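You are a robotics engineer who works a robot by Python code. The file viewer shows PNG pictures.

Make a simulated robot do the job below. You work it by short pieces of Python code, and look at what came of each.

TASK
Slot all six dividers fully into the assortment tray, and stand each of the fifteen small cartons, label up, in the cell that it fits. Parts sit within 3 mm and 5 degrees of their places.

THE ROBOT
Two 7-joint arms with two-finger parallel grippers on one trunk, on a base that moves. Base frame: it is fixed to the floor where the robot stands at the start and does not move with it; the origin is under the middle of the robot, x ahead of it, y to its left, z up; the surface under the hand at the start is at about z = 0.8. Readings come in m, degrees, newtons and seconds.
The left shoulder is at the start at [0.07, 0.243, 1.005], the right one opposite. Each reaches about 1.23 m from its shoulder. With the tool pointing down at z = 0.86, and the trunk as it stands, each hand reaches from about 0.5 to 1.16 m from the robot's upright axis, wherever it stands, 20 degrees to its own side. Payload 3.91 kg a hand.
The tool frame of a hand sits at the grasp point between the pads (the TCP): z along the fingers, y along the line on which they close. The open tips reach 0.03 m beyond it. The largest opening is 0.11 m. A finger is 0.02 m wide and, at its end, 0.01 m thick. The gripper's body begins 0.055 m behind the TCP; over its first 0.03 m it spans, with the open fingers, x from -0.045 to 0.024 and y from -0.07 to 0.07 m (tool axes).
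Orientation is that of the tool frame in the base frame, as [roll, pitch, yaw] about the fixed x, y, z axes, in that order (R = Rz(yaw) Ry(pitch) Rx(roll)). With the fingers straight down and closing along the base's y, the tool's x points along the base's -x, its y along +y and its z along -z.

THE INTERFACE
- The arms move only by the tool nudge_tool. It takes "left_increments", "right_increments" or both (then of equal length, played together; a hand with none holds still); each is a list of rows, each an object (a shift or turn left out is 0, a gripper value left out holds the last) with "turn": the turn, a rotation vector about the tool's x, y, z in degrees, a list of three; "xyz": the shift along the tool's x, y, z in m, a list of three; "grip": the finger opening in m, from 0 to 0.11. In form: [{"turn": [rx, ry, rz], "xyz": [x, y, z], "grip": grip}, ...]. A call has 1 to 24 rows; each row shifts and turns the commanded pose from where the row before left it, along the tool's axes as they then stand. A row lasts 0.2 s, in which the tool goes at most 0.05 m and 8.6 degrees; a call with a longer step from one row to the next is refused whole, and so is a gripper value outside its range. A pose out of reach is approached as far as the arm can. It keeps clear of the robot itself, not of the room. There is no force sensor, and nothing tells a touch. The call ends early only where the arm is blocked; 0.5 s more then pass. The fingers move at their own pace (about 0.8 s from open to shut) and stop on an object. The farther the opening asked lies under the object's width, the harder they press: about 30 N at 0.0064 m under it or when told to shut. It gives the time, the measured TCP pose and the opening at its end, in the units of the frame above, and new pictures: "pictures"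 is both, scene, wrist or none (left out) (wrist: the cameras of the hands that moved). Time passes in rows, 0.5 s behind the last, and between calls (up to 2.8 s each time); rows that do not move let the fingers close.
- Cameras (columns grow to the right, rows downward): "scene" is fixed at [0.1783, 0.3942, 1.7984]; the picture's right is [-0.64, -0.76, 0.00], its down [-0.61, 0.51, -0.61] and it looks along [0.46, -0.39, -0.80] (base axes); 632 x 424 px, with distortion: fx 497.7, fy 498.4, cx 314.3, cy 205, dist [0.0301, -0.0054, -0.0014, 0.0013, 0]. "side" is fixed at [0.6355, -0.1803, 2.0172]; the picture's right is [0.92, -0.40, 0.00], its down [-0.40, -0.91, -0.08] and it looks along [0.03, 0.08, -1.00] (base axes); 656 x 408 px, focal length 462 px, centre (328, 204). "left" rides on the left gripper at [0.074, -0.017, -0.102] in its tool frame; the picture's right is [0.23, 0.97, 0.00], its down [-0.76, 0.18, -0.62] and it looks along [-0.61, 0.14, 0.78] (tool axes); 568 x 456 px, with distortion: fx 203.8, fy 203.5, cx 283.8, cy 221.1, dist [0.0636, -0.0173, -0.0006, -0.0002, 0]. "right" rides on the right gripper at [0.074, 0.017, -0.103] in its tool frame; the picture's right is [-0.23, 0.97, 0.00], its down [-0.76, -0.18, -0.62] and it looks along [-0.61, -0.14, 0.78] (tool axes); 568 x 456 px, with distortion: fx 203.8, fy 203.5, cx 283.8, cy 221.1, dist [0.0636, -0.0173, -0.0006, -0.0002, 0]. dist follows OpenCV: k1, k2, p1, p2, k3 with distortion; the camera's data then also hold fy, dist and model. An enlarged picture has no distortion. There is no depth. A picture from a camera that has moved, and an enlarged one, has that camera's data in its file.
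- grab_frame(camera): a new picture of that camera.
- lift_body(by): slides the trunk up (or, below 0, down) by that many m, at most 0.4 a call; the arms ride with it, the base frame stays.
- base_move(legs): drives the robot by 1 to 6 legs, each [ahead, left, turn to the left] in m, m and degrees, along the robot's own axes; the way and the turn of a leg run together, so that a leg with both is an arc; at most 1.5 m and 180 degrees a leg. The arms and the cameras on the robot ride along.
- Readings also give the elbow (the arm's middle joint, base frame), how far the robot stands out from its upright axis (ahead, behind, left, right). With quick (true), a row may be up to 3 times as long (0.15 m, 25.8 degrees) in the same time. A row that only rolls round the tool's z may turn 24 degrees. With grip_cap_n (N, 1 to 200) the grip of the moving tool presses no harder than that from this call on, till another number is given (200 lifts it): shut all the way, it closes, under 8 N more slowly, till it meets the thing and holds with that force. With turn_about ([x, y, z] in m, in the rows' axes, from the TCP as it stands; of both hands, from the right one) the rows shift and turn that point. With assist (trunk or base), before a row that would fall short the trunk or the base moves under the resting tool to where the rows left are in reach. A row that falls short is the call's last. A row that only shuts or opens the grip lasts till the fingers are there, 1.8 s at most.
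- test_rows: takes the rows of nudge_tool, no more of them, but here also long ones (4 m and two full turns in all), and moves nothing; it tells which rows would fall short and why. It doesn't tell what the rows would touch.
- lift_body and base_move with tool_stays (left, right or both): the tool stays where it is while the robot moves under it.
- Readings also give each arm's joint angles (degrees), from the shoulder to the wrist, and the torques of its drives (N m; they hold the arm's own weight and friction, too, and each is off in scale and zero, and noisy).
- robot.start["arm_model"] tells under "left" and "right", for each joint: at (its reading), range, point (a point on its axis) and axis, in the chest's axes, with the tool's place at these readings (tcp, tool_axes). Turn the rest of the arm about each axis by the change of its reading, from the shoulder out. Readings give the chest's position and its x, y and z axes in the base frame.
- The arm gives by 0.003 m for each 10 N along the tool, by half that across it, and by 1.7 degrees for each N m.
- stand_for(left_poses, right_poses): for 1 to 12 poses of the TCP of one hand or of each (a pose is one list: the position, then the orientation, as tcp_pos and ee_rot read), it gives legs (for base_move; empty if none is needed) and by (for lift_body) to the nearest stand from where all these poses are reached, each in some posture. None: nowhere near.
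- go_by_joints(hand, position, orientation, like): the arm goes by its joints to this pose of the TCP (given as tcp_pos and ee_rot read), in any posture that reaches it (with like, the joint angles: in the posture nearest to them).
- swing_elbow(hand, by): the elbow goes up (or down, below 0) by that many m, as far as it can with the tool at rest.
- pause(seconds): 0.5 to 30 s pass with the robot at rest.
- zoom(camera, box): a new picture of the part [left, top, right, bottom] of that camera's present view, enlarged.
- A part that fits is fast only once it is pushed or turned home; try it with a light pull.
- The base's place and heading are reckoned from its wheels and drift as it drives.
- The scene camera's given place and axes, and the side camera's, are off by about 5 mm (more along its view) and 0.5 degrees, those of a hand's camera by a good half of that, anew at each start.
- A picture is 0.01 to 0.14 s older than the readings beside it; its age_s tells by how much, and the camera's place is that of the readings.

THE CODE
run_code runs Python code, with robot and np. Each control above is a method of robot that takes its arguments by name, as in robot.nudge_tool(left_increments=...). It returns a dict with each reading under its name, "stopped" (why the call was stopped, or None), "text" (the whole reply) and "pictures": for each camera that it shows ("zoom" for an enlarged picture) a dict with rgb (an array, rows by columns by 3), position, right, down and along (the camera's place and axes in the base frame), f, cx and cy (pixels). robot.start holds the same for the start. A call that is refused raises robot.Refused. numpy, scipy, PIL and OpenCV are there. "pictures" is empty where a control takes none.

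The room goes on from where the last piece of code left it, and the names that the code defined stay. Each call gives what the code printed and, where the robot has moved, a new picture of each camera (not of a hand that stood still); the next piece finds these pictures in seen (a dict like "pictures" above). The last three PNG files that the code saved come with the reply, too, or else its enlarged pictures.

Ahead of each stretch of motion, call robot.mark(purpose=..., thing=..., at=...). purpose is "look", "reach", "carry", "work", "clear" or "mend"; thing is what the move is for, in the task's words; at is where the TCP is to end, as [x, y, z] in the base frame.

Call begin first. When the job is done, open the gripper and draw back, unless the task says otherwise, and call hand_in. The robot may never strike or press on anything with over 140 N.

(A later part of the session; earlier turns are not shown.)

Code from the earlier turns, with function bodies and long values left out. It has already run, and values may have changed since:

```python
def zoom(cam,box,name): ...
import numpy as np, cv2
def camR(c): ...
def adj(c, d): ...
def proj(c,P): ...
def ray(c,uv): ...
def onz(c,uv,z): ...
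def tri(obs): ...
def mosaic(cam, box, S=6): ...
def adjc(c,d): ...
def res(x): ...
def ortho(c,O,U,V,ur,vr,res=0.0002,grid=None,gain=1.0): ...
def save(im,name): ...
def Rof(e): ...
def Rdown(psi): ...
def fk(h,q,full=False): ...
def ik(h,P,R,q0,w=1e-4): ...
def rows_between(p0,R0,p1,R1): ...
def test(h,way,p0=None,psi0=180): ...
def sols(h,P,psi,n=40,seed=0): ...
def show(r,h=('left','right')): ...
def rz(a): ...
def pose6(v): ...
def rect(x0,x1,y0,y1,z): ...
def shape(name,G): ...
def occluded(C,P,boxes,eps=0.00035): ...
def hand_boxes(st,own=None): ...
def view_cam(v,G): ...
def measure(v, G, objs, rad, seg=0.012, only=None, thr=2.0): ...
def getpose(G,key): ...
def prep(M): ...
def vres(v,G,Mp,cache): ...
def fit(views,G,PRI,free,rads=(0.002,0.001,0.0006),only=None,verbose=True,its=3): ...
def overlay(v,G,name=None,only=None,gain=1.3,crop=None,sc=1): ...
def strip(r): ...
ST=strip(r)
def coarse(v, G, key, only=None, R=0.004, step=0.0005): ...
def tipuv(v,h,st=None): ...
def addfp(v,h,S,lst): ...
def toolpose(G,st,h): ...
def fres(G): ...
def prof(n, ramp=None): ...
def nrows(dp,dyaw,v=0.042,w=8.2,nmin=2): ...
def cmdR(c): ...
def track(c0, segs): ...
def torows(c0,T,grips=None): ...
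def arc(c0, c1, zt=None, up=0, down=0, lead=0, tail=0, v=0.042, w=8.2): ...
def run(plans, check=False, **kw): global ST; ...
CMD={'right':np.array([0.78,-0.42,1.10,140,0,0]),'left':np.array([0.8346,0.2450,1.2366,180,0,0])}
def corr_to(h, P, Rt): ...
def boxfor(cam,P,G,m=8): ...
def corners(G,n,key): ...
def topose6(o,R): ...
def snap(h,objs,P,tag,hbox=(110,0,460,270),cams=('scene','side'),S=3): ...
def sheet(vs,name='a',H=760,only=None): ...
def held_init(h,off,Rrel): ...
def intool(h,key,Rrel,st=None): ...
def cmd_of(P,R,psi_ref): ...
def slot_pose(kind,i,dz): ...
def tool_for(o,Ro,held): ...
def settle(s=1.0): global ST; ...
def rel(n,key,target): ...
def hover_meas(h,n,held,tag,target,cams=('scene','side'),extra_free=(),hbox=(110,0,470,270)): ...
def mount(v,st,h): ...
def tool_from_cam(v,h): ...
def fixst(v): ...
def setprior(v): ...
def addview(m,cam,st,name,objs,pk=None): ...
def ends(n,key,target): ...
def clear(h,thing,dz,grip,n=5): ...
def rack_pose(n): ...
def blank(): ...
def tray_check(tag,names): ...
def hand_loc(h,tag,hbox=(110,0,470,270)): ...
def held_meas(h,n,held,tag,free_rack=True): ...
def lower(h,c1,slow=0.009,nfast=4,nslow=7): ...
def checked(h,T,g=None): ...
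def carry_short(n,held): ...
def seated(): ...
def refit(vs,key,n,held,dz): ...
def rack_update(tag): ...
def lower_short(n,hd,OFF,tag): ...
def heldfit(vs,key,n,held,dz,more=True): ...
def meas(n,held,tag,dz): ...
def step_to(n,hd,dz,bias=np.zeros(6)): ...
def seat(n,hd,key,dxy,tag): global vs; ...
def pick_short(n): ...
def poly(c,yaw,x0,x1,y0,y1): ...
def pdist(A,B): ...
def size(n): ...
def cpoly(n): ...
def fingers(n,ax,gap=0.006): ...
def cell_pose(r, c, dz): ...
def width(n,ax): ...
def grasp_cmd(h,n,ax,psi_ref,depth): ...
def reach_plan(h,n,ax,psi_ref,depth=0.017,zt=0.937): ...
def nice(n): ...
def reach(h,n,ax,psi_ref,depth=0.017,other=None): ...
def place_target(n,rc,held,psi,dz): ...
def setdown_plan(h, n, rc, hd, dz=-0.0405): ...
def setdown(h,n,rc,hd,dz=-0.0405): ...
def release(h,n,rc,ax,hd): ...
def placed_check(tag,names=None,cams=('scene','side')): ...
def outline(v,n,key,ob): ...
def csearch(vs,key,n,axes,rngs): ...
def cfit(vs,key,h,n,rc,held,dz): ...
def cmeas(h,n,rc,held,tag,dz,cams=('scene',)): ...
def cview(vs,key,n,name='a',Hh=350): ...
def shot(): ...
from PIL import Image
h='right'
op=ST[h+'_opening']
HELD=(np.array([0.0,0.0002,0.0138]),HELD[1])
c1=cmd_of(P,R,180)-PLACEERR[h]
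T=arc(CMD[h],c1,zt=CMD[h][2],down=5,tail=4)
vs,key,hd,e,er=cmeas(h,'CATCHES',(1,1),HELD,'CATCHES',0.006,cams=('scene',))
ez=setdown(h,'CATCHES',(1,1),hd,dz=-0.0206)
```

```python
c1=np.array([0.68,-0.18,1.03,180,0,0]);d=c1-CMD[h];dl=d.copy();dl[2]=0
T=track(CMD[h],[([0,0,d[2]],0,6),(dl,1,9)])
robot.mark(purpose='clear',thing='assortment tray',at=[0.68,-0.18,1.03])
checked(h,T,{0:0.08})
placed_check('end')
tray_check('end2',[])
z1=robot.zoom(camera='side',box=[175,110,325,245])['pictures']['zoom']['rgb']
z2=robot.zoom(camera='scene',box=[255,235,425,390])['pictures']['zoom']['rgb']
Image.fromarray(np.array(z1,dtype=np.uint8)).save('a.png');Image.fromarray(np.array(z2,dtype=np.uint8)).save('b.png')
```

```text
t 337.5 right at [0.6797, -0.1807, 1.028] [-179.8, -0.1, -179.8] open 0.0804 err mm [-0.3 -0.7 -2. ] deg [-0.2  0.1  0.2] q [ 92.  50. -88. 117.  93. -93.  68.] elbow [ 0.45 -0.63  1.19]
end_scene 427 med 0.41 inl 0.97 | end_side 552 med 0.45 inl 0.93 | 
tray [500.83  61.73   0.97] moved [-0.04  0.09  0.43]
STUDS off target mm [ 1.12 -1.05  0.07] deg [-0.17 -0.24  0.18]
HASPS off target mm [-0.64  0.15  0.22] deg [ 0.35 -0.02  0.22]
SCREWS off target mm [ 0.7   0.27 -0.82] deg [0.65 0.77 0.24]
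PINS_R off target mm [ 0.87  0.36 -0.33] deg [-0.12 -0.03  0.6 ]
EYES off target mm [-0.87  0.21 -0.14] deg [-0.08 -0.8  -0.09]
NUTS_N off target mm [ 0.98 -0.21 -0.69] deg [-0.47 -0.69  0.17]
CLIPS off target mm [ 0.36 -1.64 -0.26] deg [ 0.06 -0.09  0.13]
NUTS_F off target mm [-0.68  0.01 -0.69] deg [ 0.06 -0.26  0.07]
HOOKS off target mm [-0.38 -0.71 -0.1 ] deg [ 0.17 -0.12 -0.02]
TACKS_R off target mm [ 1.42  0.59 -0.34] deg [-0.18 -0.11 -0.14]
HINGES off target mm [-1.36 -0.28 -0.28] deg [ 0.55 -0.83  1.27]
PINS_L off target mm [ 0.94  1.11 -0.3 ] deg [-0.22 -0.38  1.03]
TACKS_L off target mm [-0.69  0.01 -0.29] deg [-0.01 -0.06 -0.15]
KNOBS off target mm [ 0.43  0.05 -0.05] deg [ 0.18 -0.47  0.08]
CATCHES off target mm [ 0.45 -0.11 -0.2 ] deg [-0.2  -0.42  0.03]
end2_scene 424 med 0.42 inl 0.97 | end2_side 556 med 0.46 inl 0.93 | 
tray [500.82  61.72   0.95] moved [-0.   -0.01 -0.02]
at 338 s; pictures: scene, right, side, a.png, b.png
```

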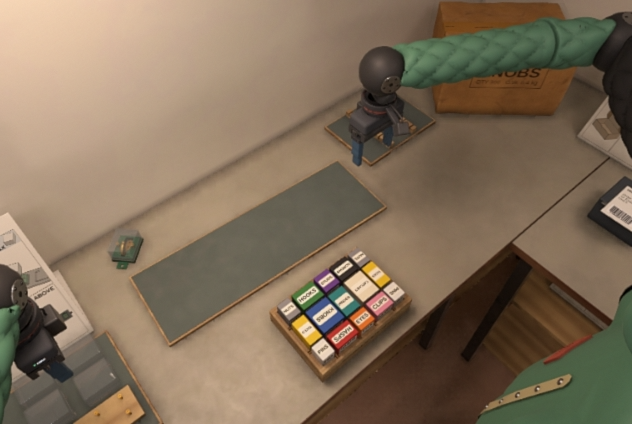

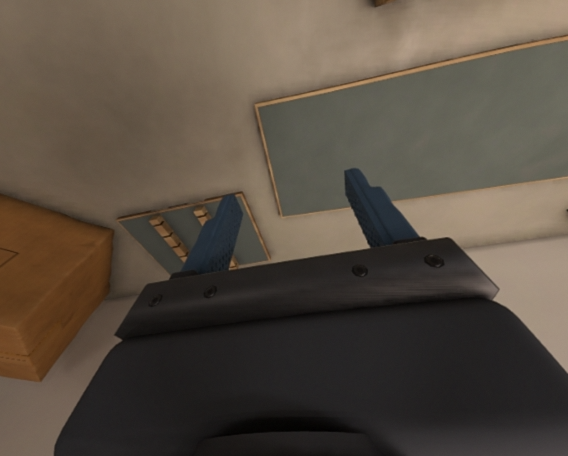

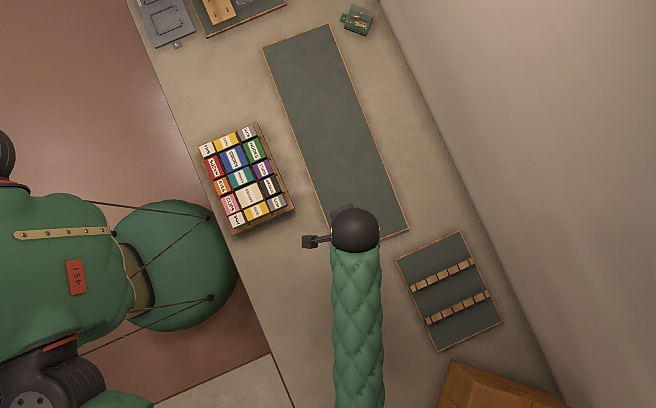

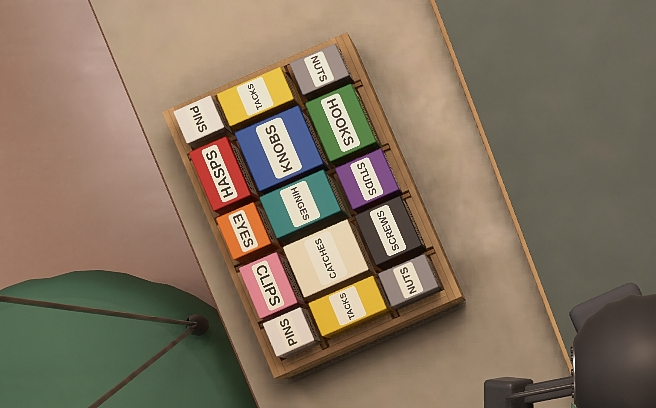

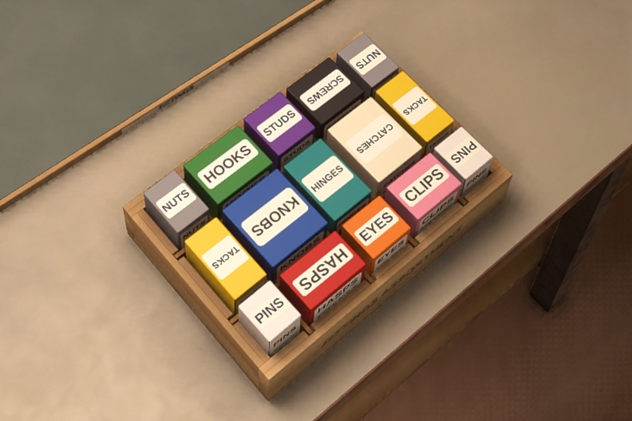

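Request:
hand_in()

```text
Handed in.
```

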